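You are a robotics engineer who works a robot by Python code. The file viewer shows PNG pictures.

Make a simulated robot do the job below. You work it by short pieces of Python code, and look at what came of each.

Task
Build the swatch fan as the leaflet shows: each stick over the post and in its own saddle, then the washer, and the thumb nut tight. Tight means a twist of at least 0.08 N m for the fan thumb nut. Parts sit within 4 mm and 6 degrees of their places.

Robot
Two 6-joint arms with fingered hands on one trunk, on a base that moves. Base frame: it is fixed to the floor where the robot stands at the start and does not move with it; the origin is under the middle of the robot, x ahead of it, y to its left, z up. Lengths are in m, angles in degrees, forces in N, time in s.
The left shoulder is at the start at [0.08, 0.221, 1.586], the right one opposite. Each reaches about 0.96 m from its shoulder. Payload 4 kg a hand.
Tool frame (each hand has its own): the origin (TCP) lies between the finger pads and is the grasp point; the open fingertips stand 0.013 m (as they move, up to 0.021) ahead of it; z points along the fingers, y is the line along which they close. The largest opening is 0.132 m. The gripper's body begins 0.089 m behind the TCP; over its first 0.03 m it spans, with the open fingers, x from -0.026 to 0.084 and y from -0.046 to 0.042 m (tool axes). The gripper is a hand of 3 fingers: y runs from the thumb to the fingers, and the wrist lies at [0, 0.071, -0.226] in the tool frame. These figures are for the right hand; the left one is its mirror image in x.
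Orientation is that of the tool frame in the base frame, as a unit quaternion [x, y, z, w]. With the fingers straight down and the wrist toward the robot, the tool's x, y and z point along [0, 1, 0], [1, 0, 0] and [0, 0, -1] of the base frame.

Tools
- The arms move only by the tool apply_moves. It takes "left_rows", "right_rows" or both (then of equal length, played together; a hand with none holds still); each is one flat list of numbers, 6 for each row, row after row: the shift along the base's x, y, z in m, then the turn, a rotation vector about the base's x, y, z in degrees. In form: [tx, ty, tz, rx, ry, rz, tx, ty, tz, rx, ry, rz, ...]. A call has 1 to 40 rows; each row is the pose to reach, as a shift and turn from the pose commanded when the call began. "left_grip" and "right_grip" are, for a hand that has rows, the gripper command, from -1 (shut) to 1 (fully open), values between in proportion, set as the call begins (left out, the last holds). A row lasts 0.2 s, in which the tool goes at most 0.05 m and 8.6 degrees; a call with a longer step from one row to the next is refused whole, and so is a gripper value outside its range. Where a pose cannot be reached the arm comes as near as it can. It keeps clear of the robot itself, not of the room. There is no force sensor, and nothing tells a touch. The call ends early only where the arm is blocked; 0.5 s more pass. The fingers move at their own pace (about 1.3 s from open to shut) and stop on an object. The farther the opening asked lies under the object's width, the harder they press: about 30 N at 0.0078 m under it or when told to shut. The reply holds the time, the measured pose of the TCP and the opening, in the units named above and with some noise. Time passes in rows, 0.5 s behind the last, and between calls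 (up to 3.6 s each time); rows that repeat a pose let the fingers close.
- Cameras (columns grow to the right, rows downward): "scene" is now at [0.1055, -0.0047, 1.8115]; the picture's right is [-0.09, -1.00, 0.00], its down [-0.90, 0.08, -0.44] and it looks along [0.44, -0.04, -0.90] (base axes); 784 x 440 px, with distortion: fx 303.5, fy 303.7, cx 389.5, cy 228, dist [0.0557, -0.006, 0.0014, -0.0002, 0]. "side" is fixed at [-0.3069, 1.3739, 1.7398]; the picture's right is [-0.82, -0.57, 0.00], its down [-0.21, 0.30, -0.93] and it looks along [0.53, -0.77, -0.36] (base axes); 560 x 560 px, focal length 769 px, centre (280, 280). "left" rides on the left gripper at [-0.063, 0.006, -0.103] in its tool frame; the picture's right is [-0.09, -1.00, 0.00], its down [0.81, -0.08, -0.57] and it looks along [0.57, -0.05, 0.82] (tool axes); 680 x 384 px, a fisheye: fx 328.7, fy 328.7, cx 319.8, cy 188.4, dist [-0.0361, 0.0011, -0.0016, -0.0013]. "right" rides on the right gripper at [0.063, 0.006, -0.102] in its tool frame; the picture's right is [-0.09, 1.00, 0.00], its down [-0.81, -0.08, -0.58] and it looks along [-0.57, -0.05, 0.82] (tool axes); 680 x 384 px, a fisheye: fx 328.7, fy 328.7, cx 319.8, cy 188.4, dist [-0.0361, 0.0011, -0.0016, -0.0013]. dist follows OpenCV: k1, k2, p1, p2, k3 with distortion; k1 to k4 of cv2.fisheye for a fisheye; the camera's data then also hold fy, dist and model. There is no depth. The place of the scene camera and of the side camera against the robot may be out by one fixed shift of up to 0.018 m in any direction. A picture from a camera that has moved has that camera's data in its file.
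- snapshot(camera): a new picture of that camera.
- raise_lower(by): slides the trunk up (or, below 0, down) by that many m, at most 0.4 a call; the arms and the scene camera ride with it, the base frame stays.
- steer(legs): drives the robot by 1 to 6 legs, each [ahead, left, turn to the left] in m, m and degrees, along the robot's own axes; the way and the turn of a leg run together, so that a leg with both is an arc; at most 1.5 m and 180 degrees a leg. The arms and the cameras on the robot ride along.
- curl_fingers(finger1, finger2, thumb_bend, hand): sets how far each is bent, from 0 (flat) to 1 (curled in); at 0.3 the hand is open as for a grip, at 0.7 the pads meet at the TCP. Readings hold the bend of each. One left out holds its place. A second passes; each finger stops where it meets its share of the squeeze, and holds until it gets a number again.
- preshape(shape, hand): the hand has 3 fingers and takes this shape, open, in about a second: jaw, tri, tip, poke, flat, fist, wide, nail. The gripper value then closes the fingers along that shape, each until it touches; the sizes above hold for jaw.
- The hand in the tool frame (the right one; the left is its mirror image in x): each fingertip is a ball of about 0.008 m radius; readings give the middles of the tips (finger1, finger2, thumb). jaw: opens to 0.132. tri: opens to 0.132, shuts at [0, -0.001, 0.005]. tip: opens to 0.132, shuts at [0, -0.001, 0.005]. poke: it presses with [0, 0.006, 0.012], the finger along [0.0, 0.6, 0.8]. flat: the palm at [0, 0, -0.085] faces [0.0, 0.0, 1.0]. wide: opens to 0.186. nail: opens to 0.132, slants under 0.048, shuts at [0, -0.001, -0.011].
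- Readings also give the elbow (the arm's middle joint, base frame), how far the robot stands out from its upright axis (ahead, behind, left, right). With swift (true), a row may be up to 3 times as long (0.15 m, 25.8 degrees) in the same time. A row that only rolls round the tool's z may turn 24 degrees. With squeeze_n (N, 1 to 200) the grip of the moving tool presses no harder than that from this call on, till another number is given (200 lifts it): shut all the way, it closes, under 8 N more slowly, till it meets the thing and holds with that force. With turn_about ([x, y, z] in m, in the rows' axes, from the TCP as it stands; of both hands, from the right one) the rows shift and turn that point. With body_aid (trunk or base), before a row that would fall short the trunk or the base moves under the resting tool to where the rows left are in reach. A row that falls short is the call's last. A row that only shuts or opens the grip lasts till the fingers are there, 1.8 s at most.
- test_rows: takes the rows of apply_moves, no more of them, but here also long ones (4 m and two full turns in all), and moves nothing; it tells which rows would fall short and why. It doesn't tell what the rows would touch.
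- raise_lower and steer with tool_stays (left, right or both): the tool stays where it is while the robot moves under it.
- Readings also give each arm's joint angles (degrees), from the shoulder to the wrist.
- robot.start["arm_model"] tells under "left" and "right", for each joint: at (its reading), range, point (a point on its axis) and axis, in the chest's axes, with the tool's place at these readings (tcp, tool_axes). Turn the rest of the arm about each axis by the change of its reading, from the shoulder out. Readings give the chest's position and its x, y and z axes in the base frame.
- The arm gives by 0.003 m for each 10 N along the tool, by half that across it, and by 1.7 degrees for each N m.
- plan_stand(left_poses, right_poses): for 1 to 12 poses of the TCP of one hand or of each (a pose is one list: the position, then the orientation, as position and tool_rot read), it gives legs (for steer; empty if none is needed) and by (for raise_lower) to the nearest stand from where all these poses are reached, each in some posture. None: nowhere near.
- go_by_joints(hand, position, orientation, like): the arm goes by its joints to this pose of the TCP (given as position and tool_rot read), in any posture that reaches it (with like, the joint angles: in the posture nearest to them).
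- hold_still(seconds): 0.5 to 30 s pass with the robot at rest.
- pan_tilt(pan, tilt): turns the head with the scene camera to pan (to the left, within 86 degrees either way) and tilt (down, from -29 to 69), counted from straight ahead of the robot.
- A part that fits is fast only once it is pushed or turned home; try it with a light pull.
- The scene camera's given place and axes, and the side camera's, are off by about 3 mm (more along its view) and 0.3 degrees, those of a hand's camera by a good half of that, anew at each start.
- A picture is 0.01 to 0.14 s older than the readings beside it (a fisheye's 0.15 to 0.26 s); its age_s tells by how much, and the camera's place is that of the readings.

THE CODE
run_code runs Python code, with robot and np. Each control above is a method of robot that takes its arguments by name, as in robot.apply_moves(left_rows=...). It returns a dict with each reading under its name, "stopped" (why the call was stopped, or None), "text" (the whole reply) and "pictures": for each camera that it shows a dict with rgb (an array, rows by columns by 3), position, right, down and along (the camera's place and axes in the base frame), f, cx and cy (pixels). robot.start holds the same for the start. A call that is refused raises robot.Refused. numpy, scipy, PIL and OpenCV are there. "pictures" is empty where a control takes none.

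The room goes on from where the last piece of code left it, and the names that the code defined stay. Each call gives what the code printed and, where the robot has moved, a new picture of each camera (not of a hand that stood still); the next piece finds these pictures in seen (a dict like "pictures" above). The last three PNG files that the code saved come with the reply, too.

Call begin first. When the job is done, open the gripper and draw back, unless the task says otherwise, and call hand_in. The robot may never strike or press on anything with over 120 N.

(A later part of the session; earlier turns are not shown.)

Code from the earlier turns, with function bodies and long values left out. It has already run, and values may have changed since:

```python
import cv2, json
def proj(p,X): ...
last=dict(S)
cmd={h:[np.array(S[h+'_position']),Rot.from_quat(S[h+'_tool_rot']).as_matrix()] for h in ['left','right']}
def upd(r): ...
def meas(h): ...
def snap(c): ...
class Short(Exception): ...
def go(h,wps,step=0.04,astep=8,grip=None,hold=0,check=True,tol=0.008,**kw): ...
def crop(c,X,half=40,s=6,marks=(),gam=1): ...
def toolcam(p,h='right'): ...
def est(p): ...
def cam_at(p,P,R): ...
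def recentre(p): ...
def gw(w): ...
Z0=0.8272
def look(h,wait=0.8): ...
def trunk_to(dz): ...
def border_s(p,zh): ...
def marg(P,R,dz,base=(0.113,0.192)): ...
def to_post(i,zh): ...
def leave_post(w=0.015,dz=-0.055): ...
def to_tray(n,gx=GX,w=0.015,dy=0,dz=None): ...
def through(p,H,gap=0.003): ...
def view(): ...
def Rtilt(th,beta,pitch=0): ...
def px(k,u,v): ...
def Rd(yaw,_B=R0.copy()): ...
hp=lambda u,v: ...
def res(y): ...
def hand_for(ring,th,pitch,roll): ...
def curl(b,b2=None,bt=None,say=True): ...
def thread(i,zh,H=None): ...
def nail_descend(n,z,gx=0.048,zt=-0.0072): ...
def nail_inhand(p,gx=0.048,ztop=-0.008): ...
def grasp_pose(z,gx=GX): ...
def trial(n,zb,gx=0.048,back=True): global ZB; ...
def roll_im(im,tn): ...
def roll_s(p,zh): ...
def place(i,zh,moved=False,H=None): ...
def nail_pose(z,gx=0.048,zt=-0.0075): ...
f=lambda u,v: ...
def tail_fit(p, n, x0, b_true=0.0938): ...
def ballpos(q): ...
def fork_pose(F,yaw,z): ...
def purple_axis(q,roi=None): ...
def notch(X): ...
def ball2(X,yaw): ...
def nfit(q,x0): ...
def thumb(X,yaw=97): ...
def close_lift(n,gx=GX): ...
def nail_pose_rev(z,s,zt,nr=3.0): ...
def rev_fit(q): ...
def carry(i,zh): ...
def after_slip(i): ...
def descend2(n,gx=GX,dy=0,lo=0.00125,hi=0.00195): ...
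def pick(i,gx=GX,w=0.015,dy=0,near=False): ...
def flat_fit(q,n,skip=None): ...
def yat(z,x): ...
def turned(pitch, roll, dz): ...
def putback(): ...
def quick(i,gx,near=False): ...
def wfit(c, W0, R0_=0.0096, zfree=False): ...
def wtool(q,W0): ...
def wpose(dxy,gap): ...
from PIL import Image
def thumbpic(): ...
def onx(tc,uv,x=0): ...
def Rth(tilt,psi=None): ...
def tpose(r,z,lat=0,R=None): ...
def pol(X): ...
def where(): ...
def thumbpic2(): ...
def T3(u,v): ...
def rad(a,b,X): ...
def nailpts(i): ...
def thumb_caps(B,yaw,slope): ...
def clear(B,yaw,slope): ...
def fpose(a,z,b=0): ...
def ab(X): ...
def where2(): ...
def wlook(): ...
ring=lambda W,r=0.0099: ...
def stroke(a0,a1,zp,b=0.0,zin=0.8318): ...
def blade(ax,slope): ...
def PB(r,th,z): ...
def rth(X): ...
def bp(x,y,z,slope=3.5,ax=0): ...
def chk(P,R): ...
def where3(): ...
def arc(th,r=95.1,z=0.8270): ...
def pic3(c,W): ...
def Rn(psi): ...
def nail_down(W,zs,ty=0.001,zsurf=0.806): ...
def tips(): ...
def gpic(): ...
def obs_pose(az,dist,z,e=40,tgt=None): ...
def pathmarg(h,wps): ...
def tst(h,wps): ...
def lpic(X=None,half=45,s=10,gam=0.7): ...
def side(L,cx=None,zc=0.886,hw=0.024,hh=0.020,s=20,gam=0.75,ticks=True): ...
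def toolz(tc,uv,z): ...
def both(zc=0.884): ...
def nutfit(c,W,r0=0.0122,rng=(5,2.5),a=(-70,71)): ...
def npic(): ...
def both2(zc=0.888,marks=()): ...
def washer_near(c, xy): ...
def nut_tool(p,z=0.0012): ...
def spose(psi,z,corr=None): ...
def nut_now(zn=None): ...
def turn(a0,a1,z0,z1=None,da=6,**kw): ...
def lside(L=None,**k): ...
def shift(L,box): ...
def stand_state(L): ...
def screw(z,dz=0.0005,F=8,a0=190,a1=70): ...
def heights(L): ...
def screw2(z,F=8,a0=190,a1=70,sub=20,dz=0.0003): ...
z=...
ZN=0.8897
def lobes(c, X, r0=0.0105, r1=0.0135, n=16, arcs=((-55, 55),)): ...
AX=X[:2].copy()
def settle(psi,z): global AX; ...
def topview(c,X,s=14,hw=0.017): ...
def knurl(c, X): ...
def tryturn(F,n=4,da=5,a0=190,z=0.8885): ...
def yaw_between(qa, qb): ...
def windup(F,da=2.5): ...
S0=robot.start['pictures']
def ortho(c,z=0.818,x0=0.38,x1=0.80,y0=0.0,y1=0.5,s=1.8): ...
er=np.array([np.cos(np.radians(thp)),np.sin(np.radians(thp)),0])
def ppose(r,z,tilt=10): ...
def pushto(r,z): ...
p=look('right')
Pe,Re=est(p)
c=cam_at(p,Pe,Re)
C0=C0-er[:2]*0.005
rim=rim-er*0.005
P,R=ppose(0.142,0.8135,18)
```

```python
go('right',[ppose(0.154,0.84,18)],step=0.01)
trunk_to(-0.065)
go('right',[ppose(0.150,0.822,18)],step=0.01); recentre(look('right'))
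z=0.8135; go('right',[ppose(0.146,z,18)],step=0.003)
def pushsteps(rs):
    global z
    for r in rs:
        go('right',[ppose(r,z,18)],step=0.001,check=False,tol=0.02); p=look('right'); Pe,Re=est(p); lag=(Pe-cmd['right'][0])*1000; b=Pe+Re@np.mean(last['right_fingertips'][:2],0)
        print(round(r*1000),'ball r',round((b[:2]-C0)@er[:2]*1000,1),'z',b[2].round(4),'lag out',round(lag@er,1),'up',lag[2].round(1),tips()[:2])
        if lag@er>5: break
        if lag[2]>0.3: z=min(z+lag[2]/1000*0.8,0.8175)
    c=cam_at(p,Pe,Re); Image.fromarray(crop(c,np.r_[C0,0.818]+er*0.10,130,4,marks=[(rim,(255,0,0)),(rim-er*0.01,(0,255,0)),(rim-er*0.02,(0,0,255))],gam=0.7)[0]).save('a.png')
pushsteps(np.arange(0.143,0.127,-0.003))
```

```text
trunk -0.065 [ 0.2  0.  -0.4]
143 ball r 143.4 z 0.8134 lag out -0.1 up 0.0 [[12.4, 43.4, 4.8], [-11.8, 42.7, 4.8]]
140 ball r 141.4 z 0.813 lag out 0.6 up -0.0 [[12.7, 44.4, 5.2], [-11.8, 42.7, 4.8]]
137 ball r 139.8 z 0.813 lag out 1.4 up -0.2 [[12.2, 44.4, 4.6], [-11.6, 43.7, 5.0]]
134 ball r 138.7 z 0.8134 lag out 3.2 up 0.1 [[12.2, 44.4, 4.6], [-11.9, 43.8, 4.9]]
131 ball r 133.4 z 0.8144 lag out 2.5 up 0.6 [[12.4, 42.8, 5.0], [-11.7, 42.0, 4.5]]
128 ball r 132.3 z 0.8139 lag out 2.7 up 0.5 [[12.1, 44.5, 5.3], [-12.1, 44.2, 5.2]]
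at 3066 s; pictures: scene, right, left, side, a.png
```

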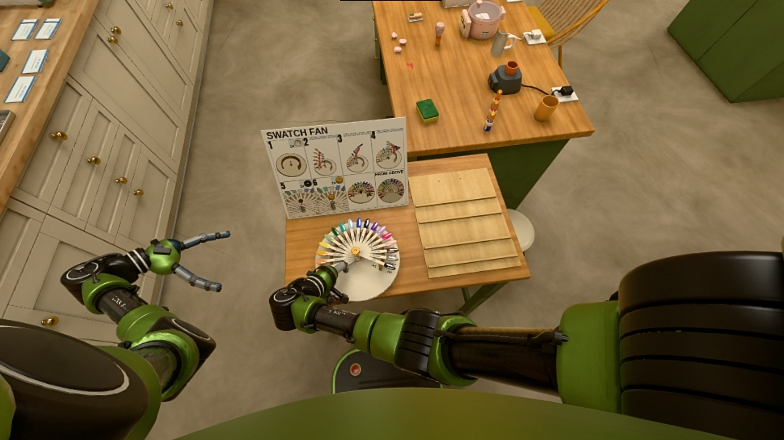

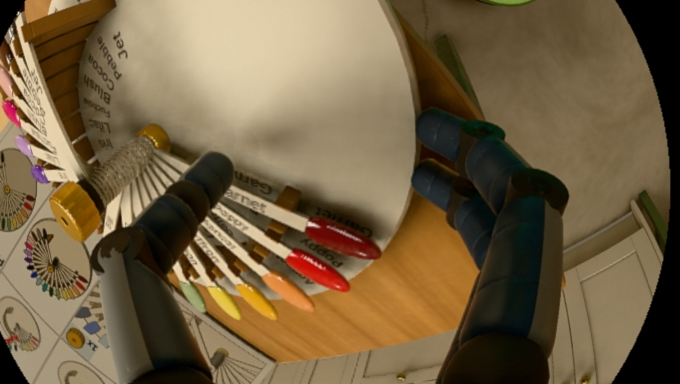

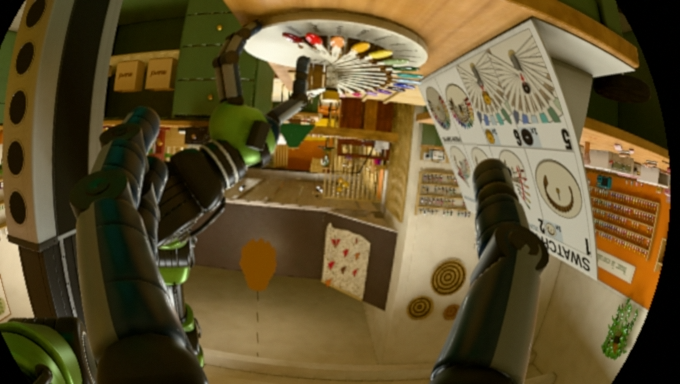

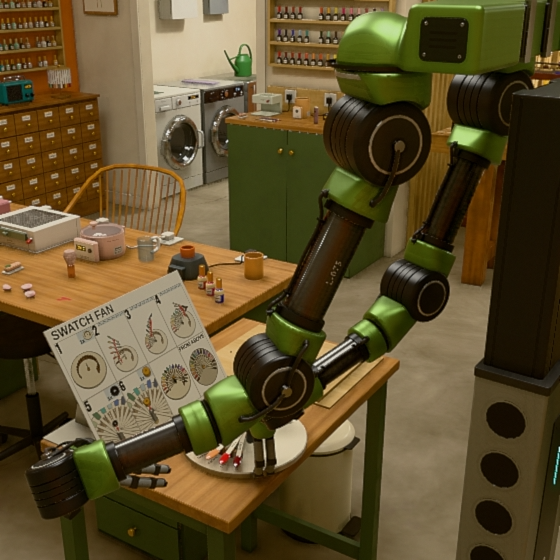

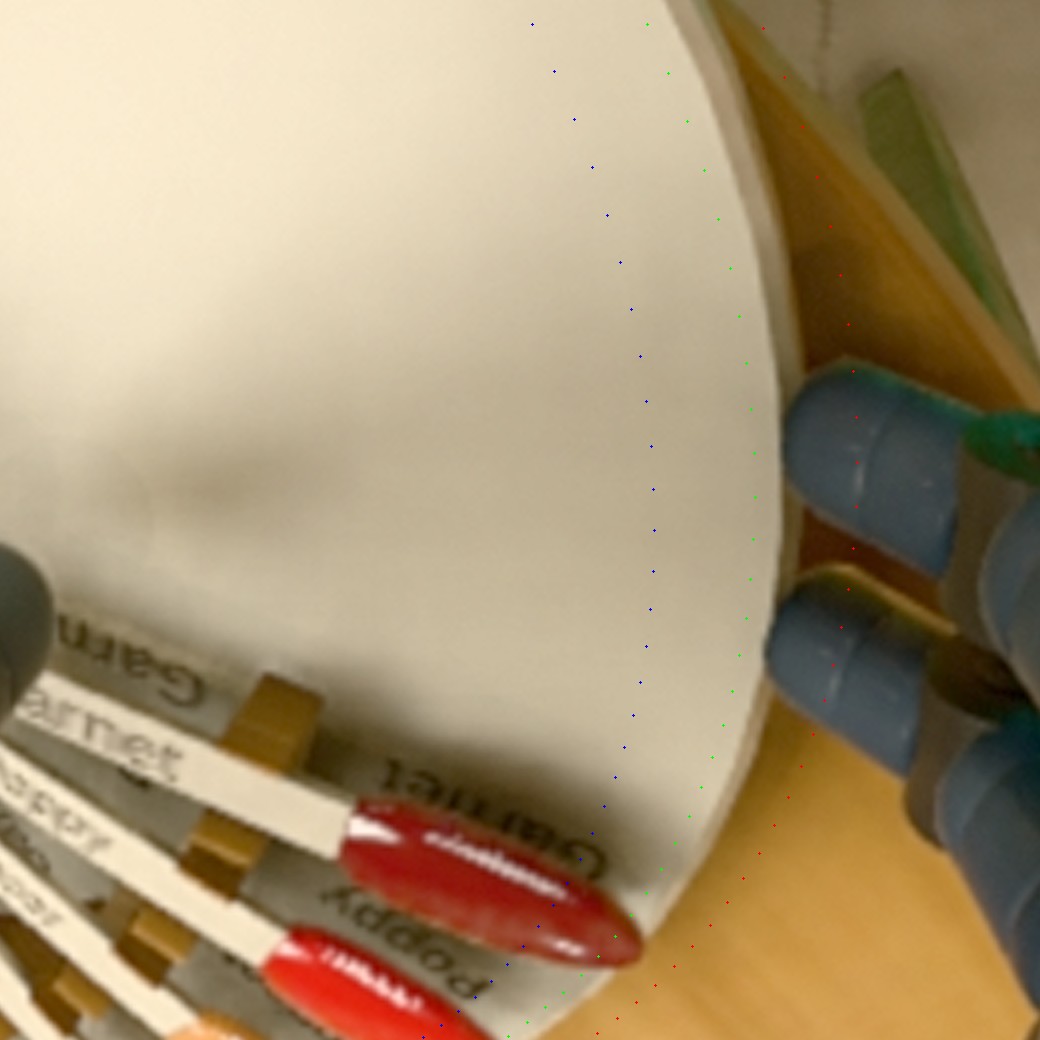

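```python
pushsteps(np.arange(0.125,0.1115,-0.003))
go('right',[ppose(0.132,z+0.001,18)],step=0.002,check=False); recentre(look('right'))
go('right',[ppose(0.14,0.86,18),ppose(0.14,0.95,10)],step=0.012,astep=4)
go('right',[(np.array([0.50,0.22,0.97]),Rd(150))],step=0.02,grip=1)
p=look('right'); Pe,Re=est(p); c=cam_at(p,Pe,Re)
g=C0-er[:2]*0.022; X,sc_=nutfit(c,np.r_[g,ZN]); print(X,sc_,X[:2]-AX)
Image.fromarray(crop(c,X,60,7,marks=[(ring(X,0.0125),(255,0,0))])[0]).save('b.png')
```

```text
125 ball r 126.6 z 0.8142 lag out 2.0 up 0.5 [[12.1, 41.8, 5.9], [-11.7, 43.0, 5.8]]
122 ball r 127.3 z 0.8143 lag out 3.4 up -0.3 [[11.6, 45.1, 4.8], [-12.1, 44.0, 4.5]]
119 ball r 121.9 z 0.8158 lag out 3.3 up 0.5 [[11.2, 42.1, 4.7], [-11.7, 42.1, 4.7]]
116 ball r 121.0 z 0.8142 lag out 3.3 up -0.2 [[12.9, 44.0, 5.4], [-12.4, 44.9, 5.4]]
113 ball r 116.4 z 0.8157 lag out 3.1 up 0.8 [[11.4, 43.3, 5.5], [-11.3, 42.8, 5.2]]
[0.5694 0.2455 0.8897] 112.63484262652209 [ 0.0225 -0.0172]
at 3085 s; pictures: scene, right, side, a.png, b.png
```

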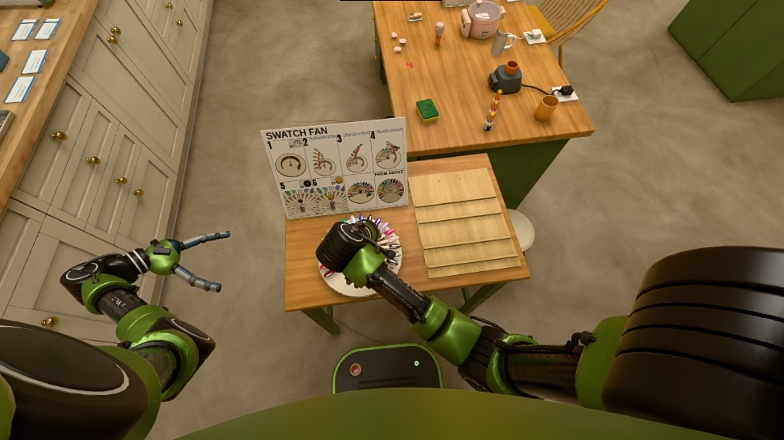

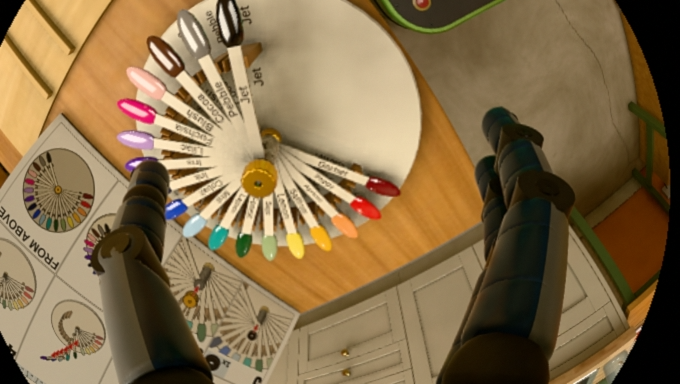

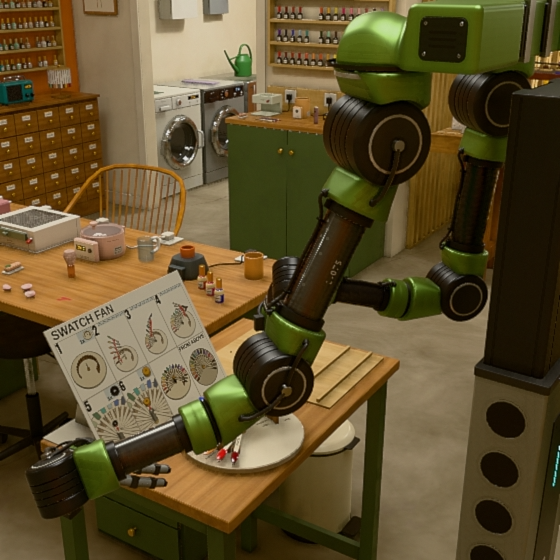

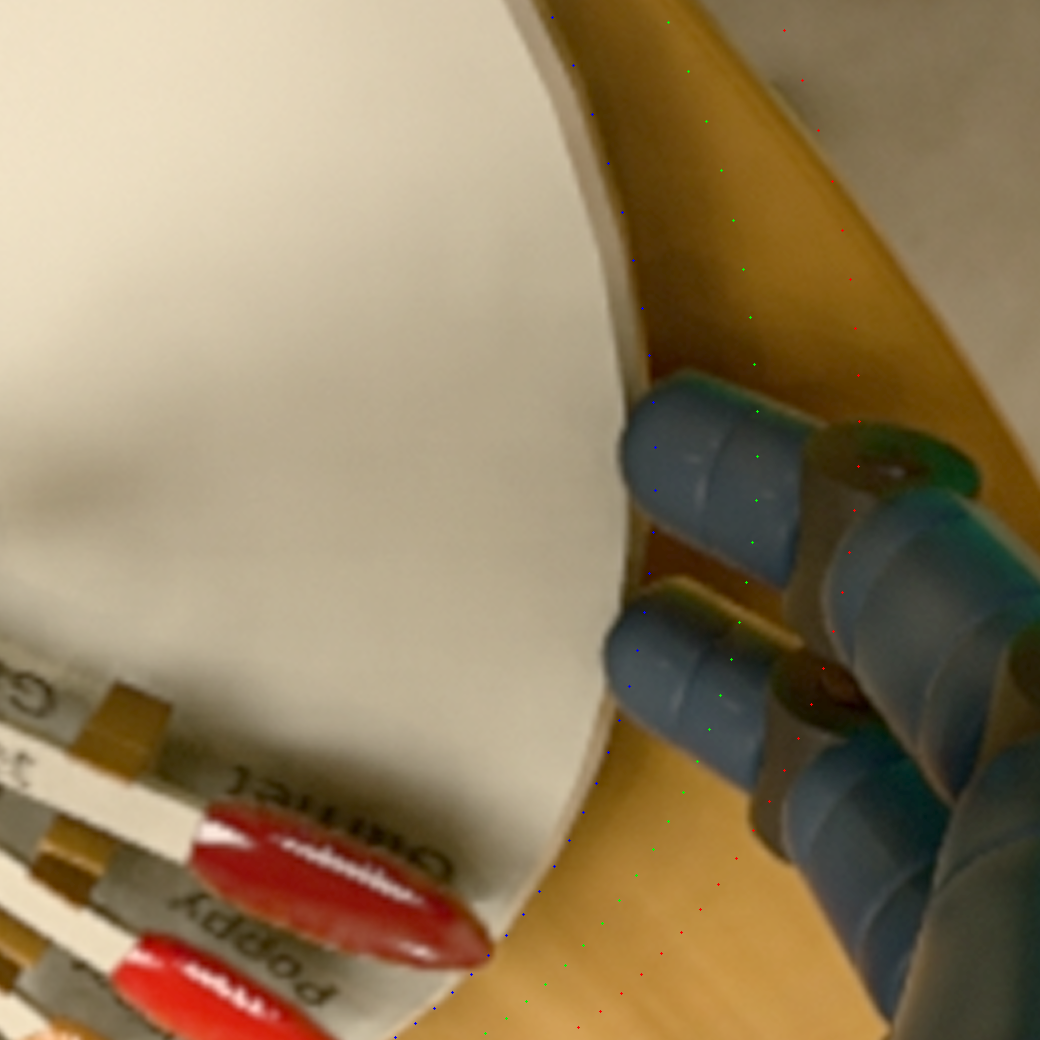

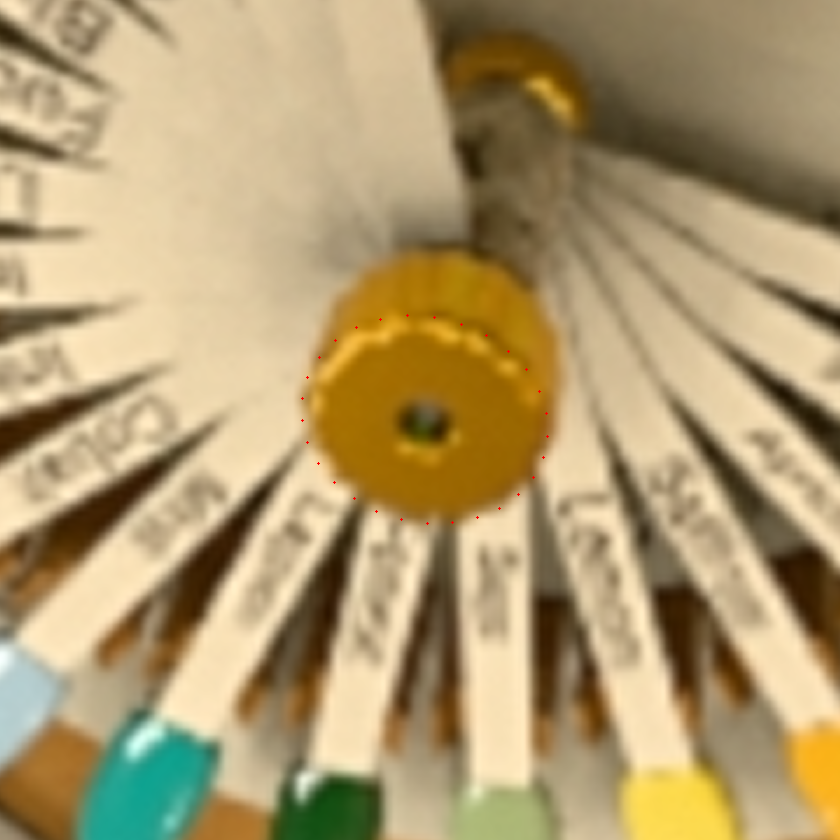

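```python
CN=X[:2].copy()
trunk_to(-0.03)
VV=[]
for d,z,psi in (((0.0,-0.11),0.925,175),((0.06,-0.07),0.925,170),((0.03,0.0),0.935,170),((0.05,0.10),0.91,185),((-0.03,0.06),0.93,160),((-0.07,-0.04),0.925,130)):
    P=np.r_[CN+d,z]; 
    try: go('right',[(np.r_[cmd['right'][0][:2],0.94],cmd['right'][1]),(np.r_[P[:2],0.94],Rd(psi)),(P,Rd(psi))],step=0.025,astep=6)
    except Short as e: print('skip',d,str(e)[:120]); continue
    p=look('right'); Pe,Re=est(p); VV.append(cam_at(p,Pe,Re))
def PN(r,th,z): return np.array([CN[0]+r/1000*np.cos(np.radians(th)),CN[1]+r/1000*np.sin(np.radians(th)),z])
def sad(i):
    X=PN(82,120.86-14*i,Z0+0.0025*i+0.002); best=None
    for c in VV:
        u,v=proj(c,X)[0]; d=c['position']-X; th=np.radians(120.86-14*i); tang=abs(d@[-np.sin(th),np.cos(th),0])/np.linalg.norm(d)
        tl=toolcam  # fingers cover the lower left and right of the picture
        if not(25<v<135 and 120<u<540) and not (275<u<400 and 25<v<300): continue
        s=np.linalg.norm(d)*(1+1.5*tang)
        if best is None or s<best[0]: best=(s,c)
    c=best[1]; th=np.radians(120.86-14*i); e=np.array([np.cos(th),np.sin(th),0]); t=np.array([-e[1],e[0],0]); a=np.arange(-0.015,0.015,0.0001); A,B=np.meshgrid(a,-a)
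    uv=proj(c,X+B.ravel()[:,None]*e-A.ravel()[:,None]*t).astype(np.float32)
    im=cv2.remap(c['rgb'],uv[:,0].reshape(A.shape),uv[:,1].reshape(A.shape),cv2.INTER_CUBIC); cv2.putText(im,str(i),(4,20),0,0.7,(255,0,0),2); return im
T=[sad(i) for i in range(18)]
Image.fromarray(np.vstack([np.hstack(T[k:k+6]) for k in (0,6,12)])).save('a.png')
Image.fromarray(cv2.resize(VV[0]['rgb'][0:260,100:560],None,fx=3.5,fy=3.5,interpolation=cv2.INTER_CUBIC)).save('b.png')
```

```text
trunk -0.03 [-1.3 -0.3  0.2]
at 3104 s; pictures: scene, right, left, side, a.png, b.png
```

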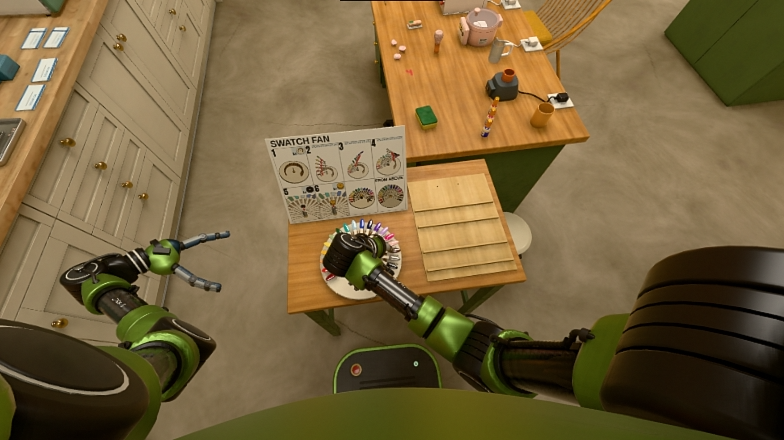

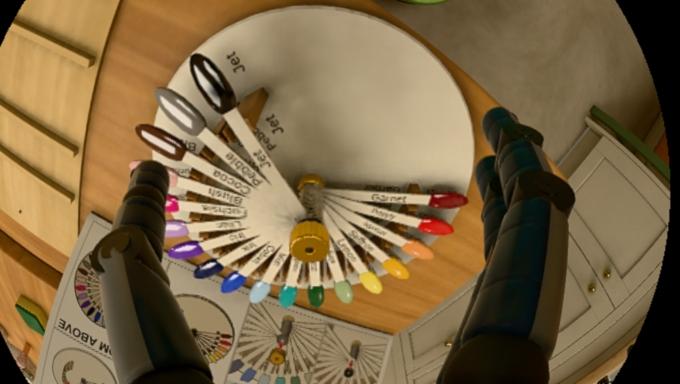

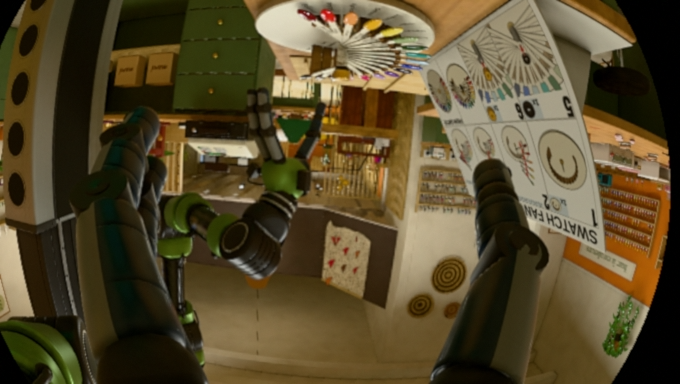

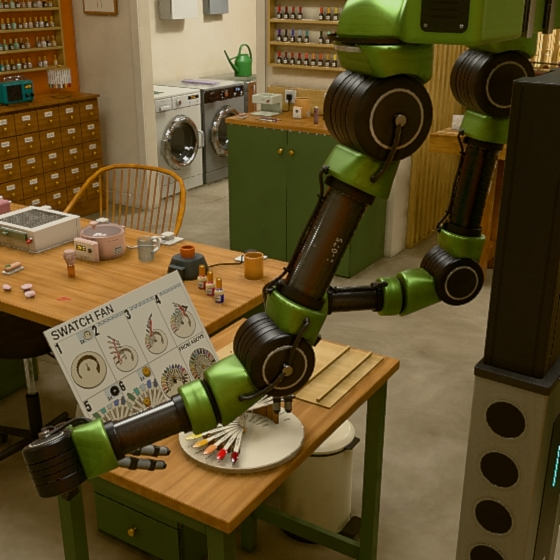

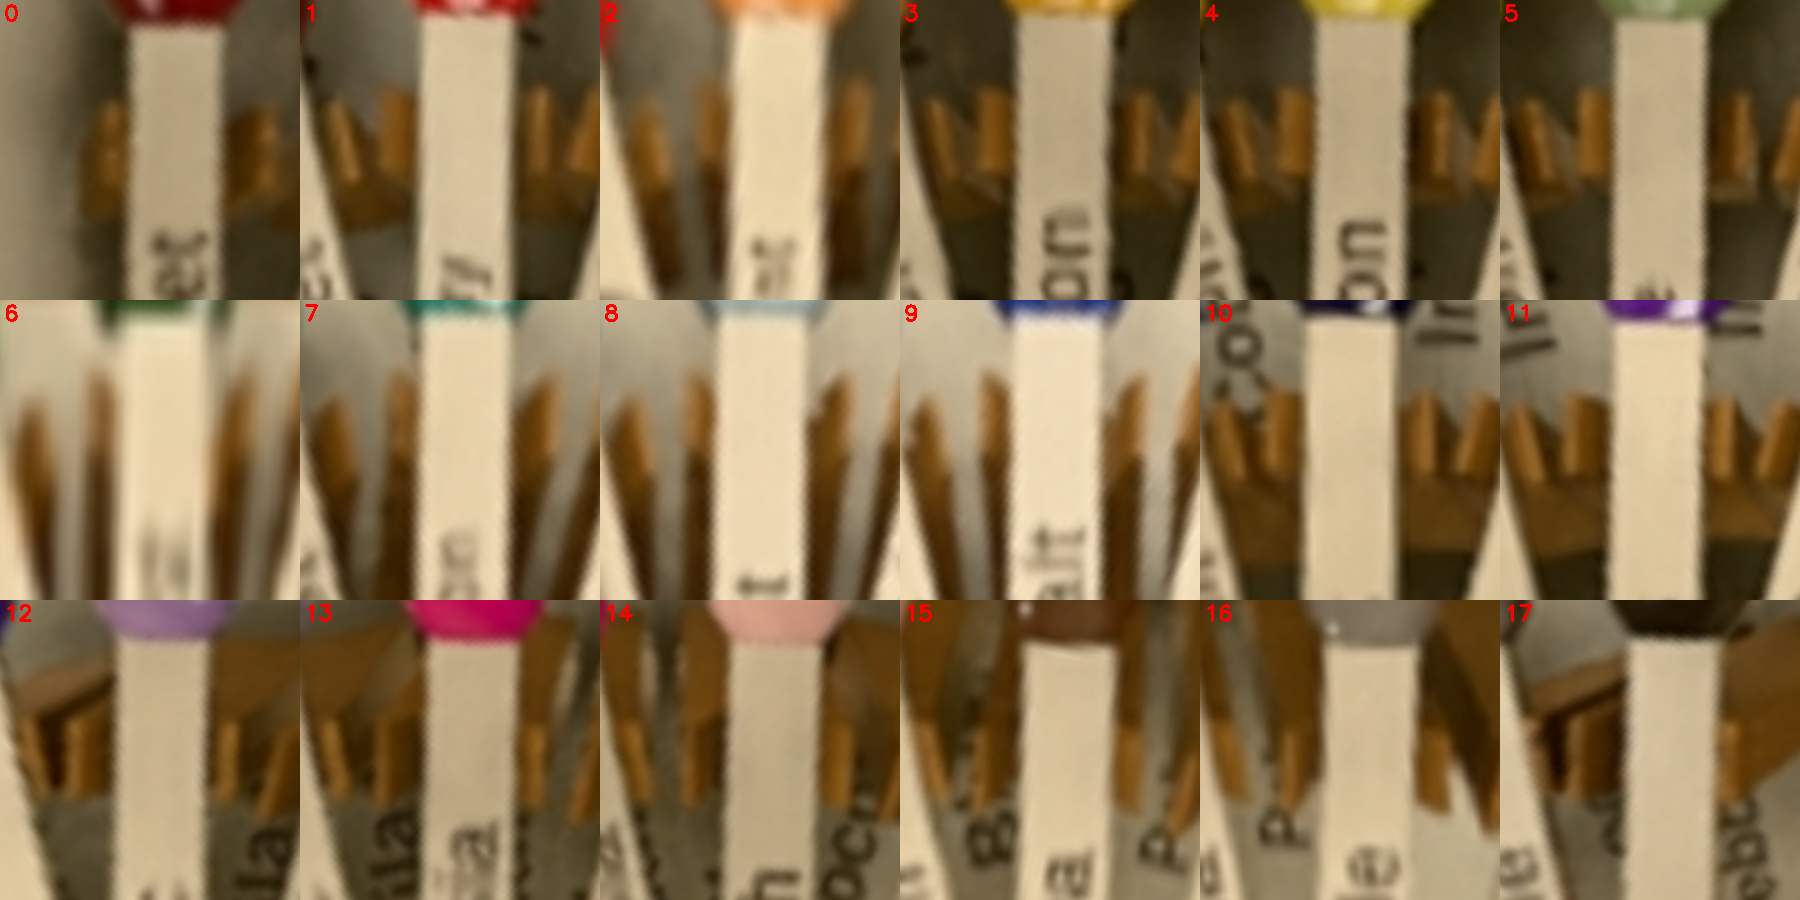

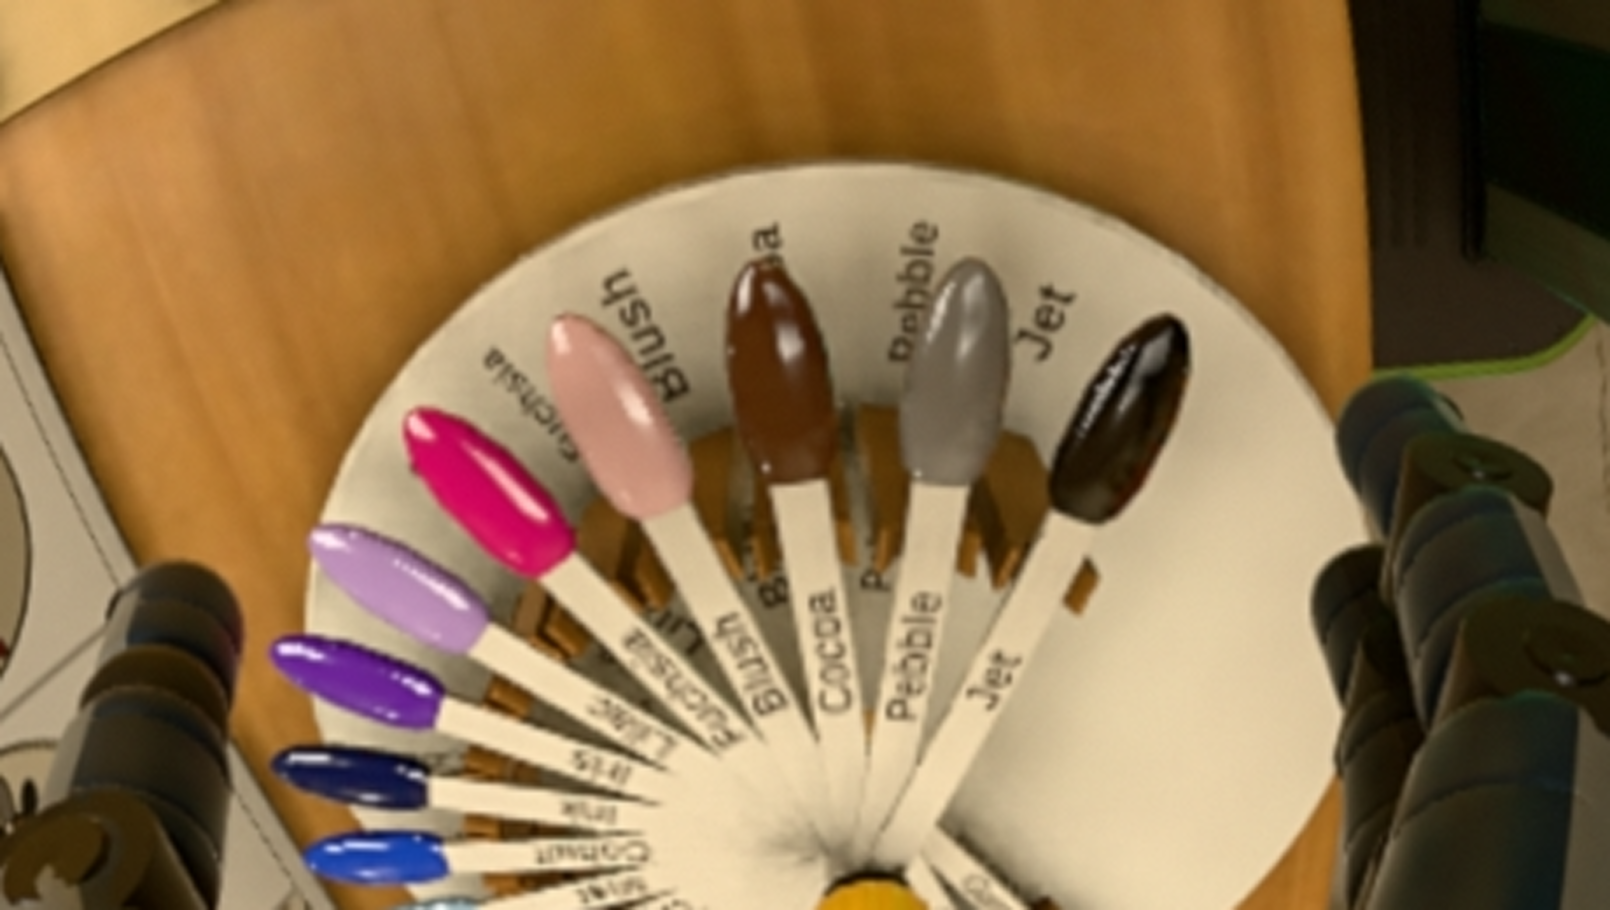

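```python
P=cmd['right'][0].copy()
go('right',[(np.r_[P[:2],0.99],Rd(150)),(np.array([0.46,-0.05,1.02]),Rd(150)),(np.array([0.44,-0.22,1.04]),Rd(135))],step=0.03,astep=6,grip=1)
upd(robot.hold_still(seconds=3))
sc=snap('scene'); print(last['right_gripper_width'],last['left_gripper_width'],meas('right')[0],meas('left')[0])
AXs=AX.copy(); AX=CN
Image.fromarray(np.hstack([ortho(S0['scene'],x0=0.38,x1=0.95,y0=-0.28,y1=0.52,s=1.15),ortho(sc,x0=0.38,x1=0.95,y0=-0.28,y1=0.52,s=1.15)])).save('a.png')
L=snap('left'); Image.fromarray(side(L,cx=np.r_[CN,0],zc=0.85,hh=0.06,hw=0.15,s=5,gam=0.8,ticks=False)).save('b.png')
```

```text
0.1307 0.1316 [ 0.4403 -0.2199  1.042 ] [0.5334 0.6043 0.9909]
at 3112 s; pictures: scene, right, side, a.png, b.png
```

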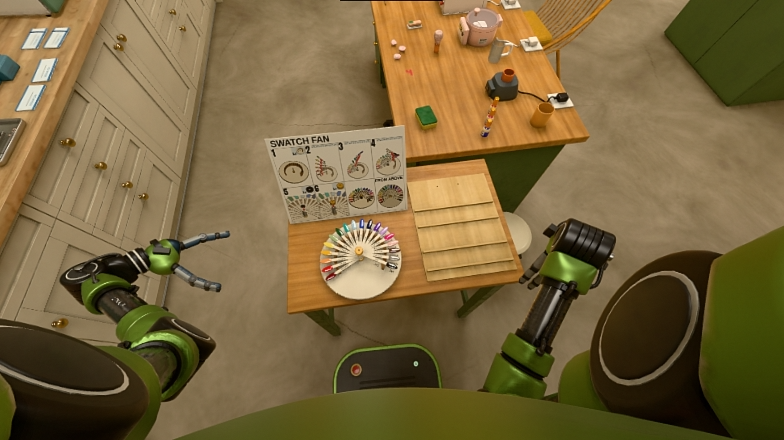

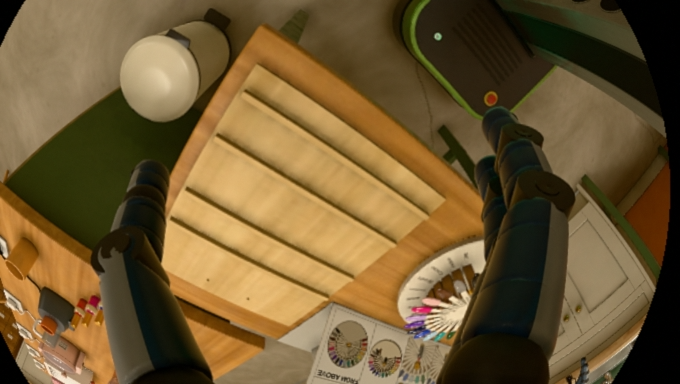

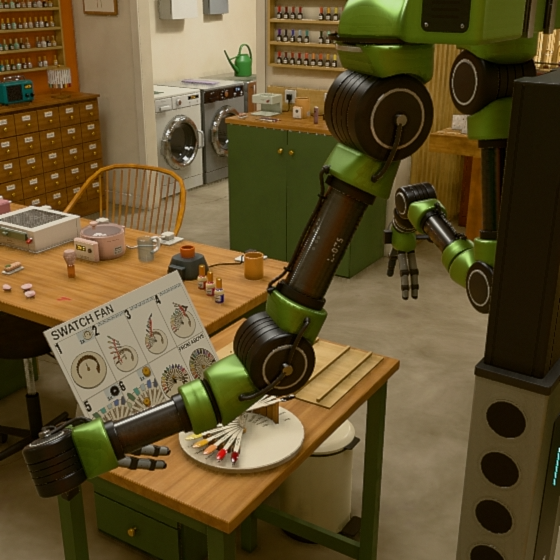

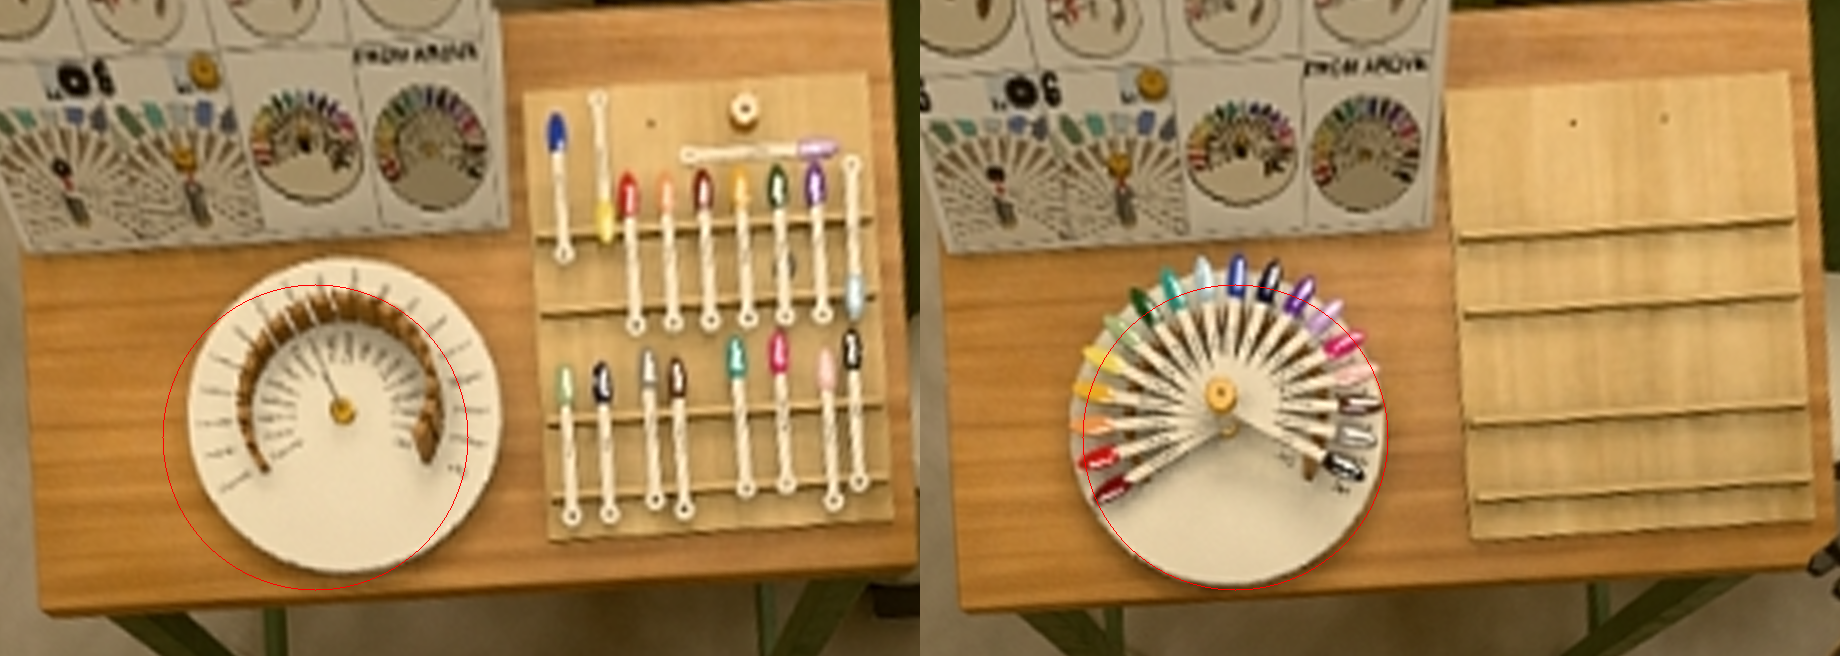

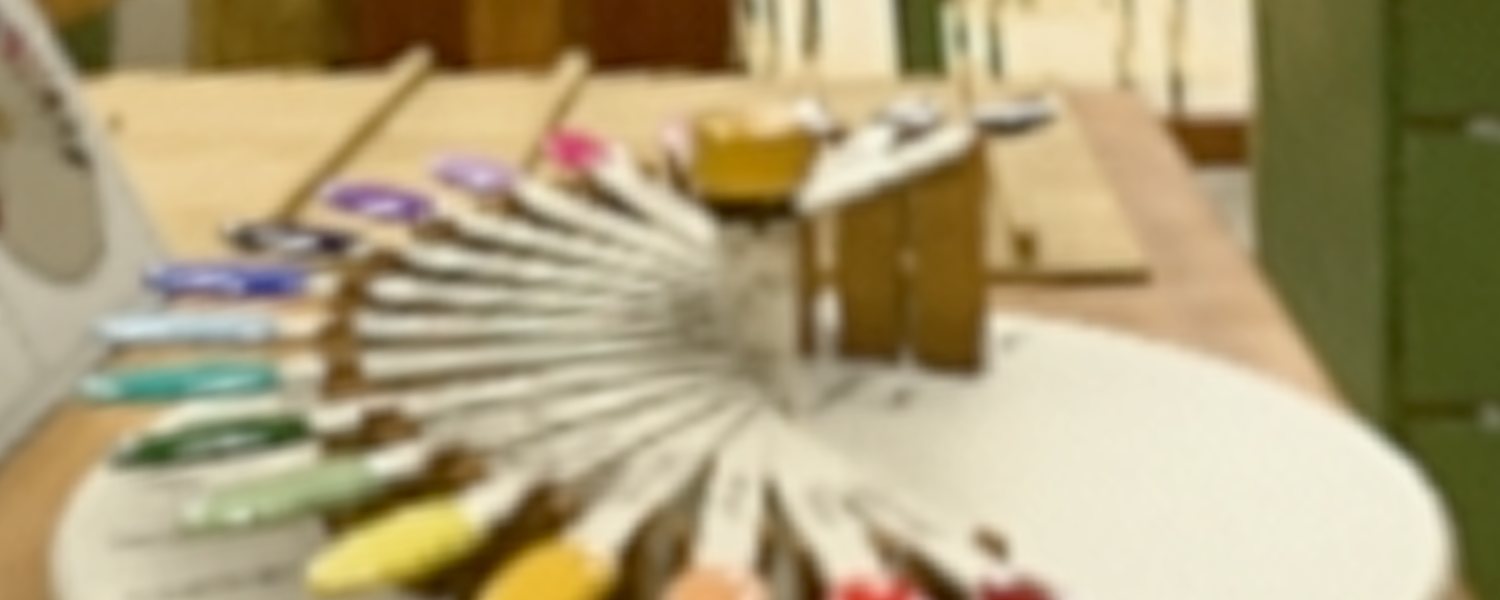

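Request:
hand_in()

```text
Handed in.
```

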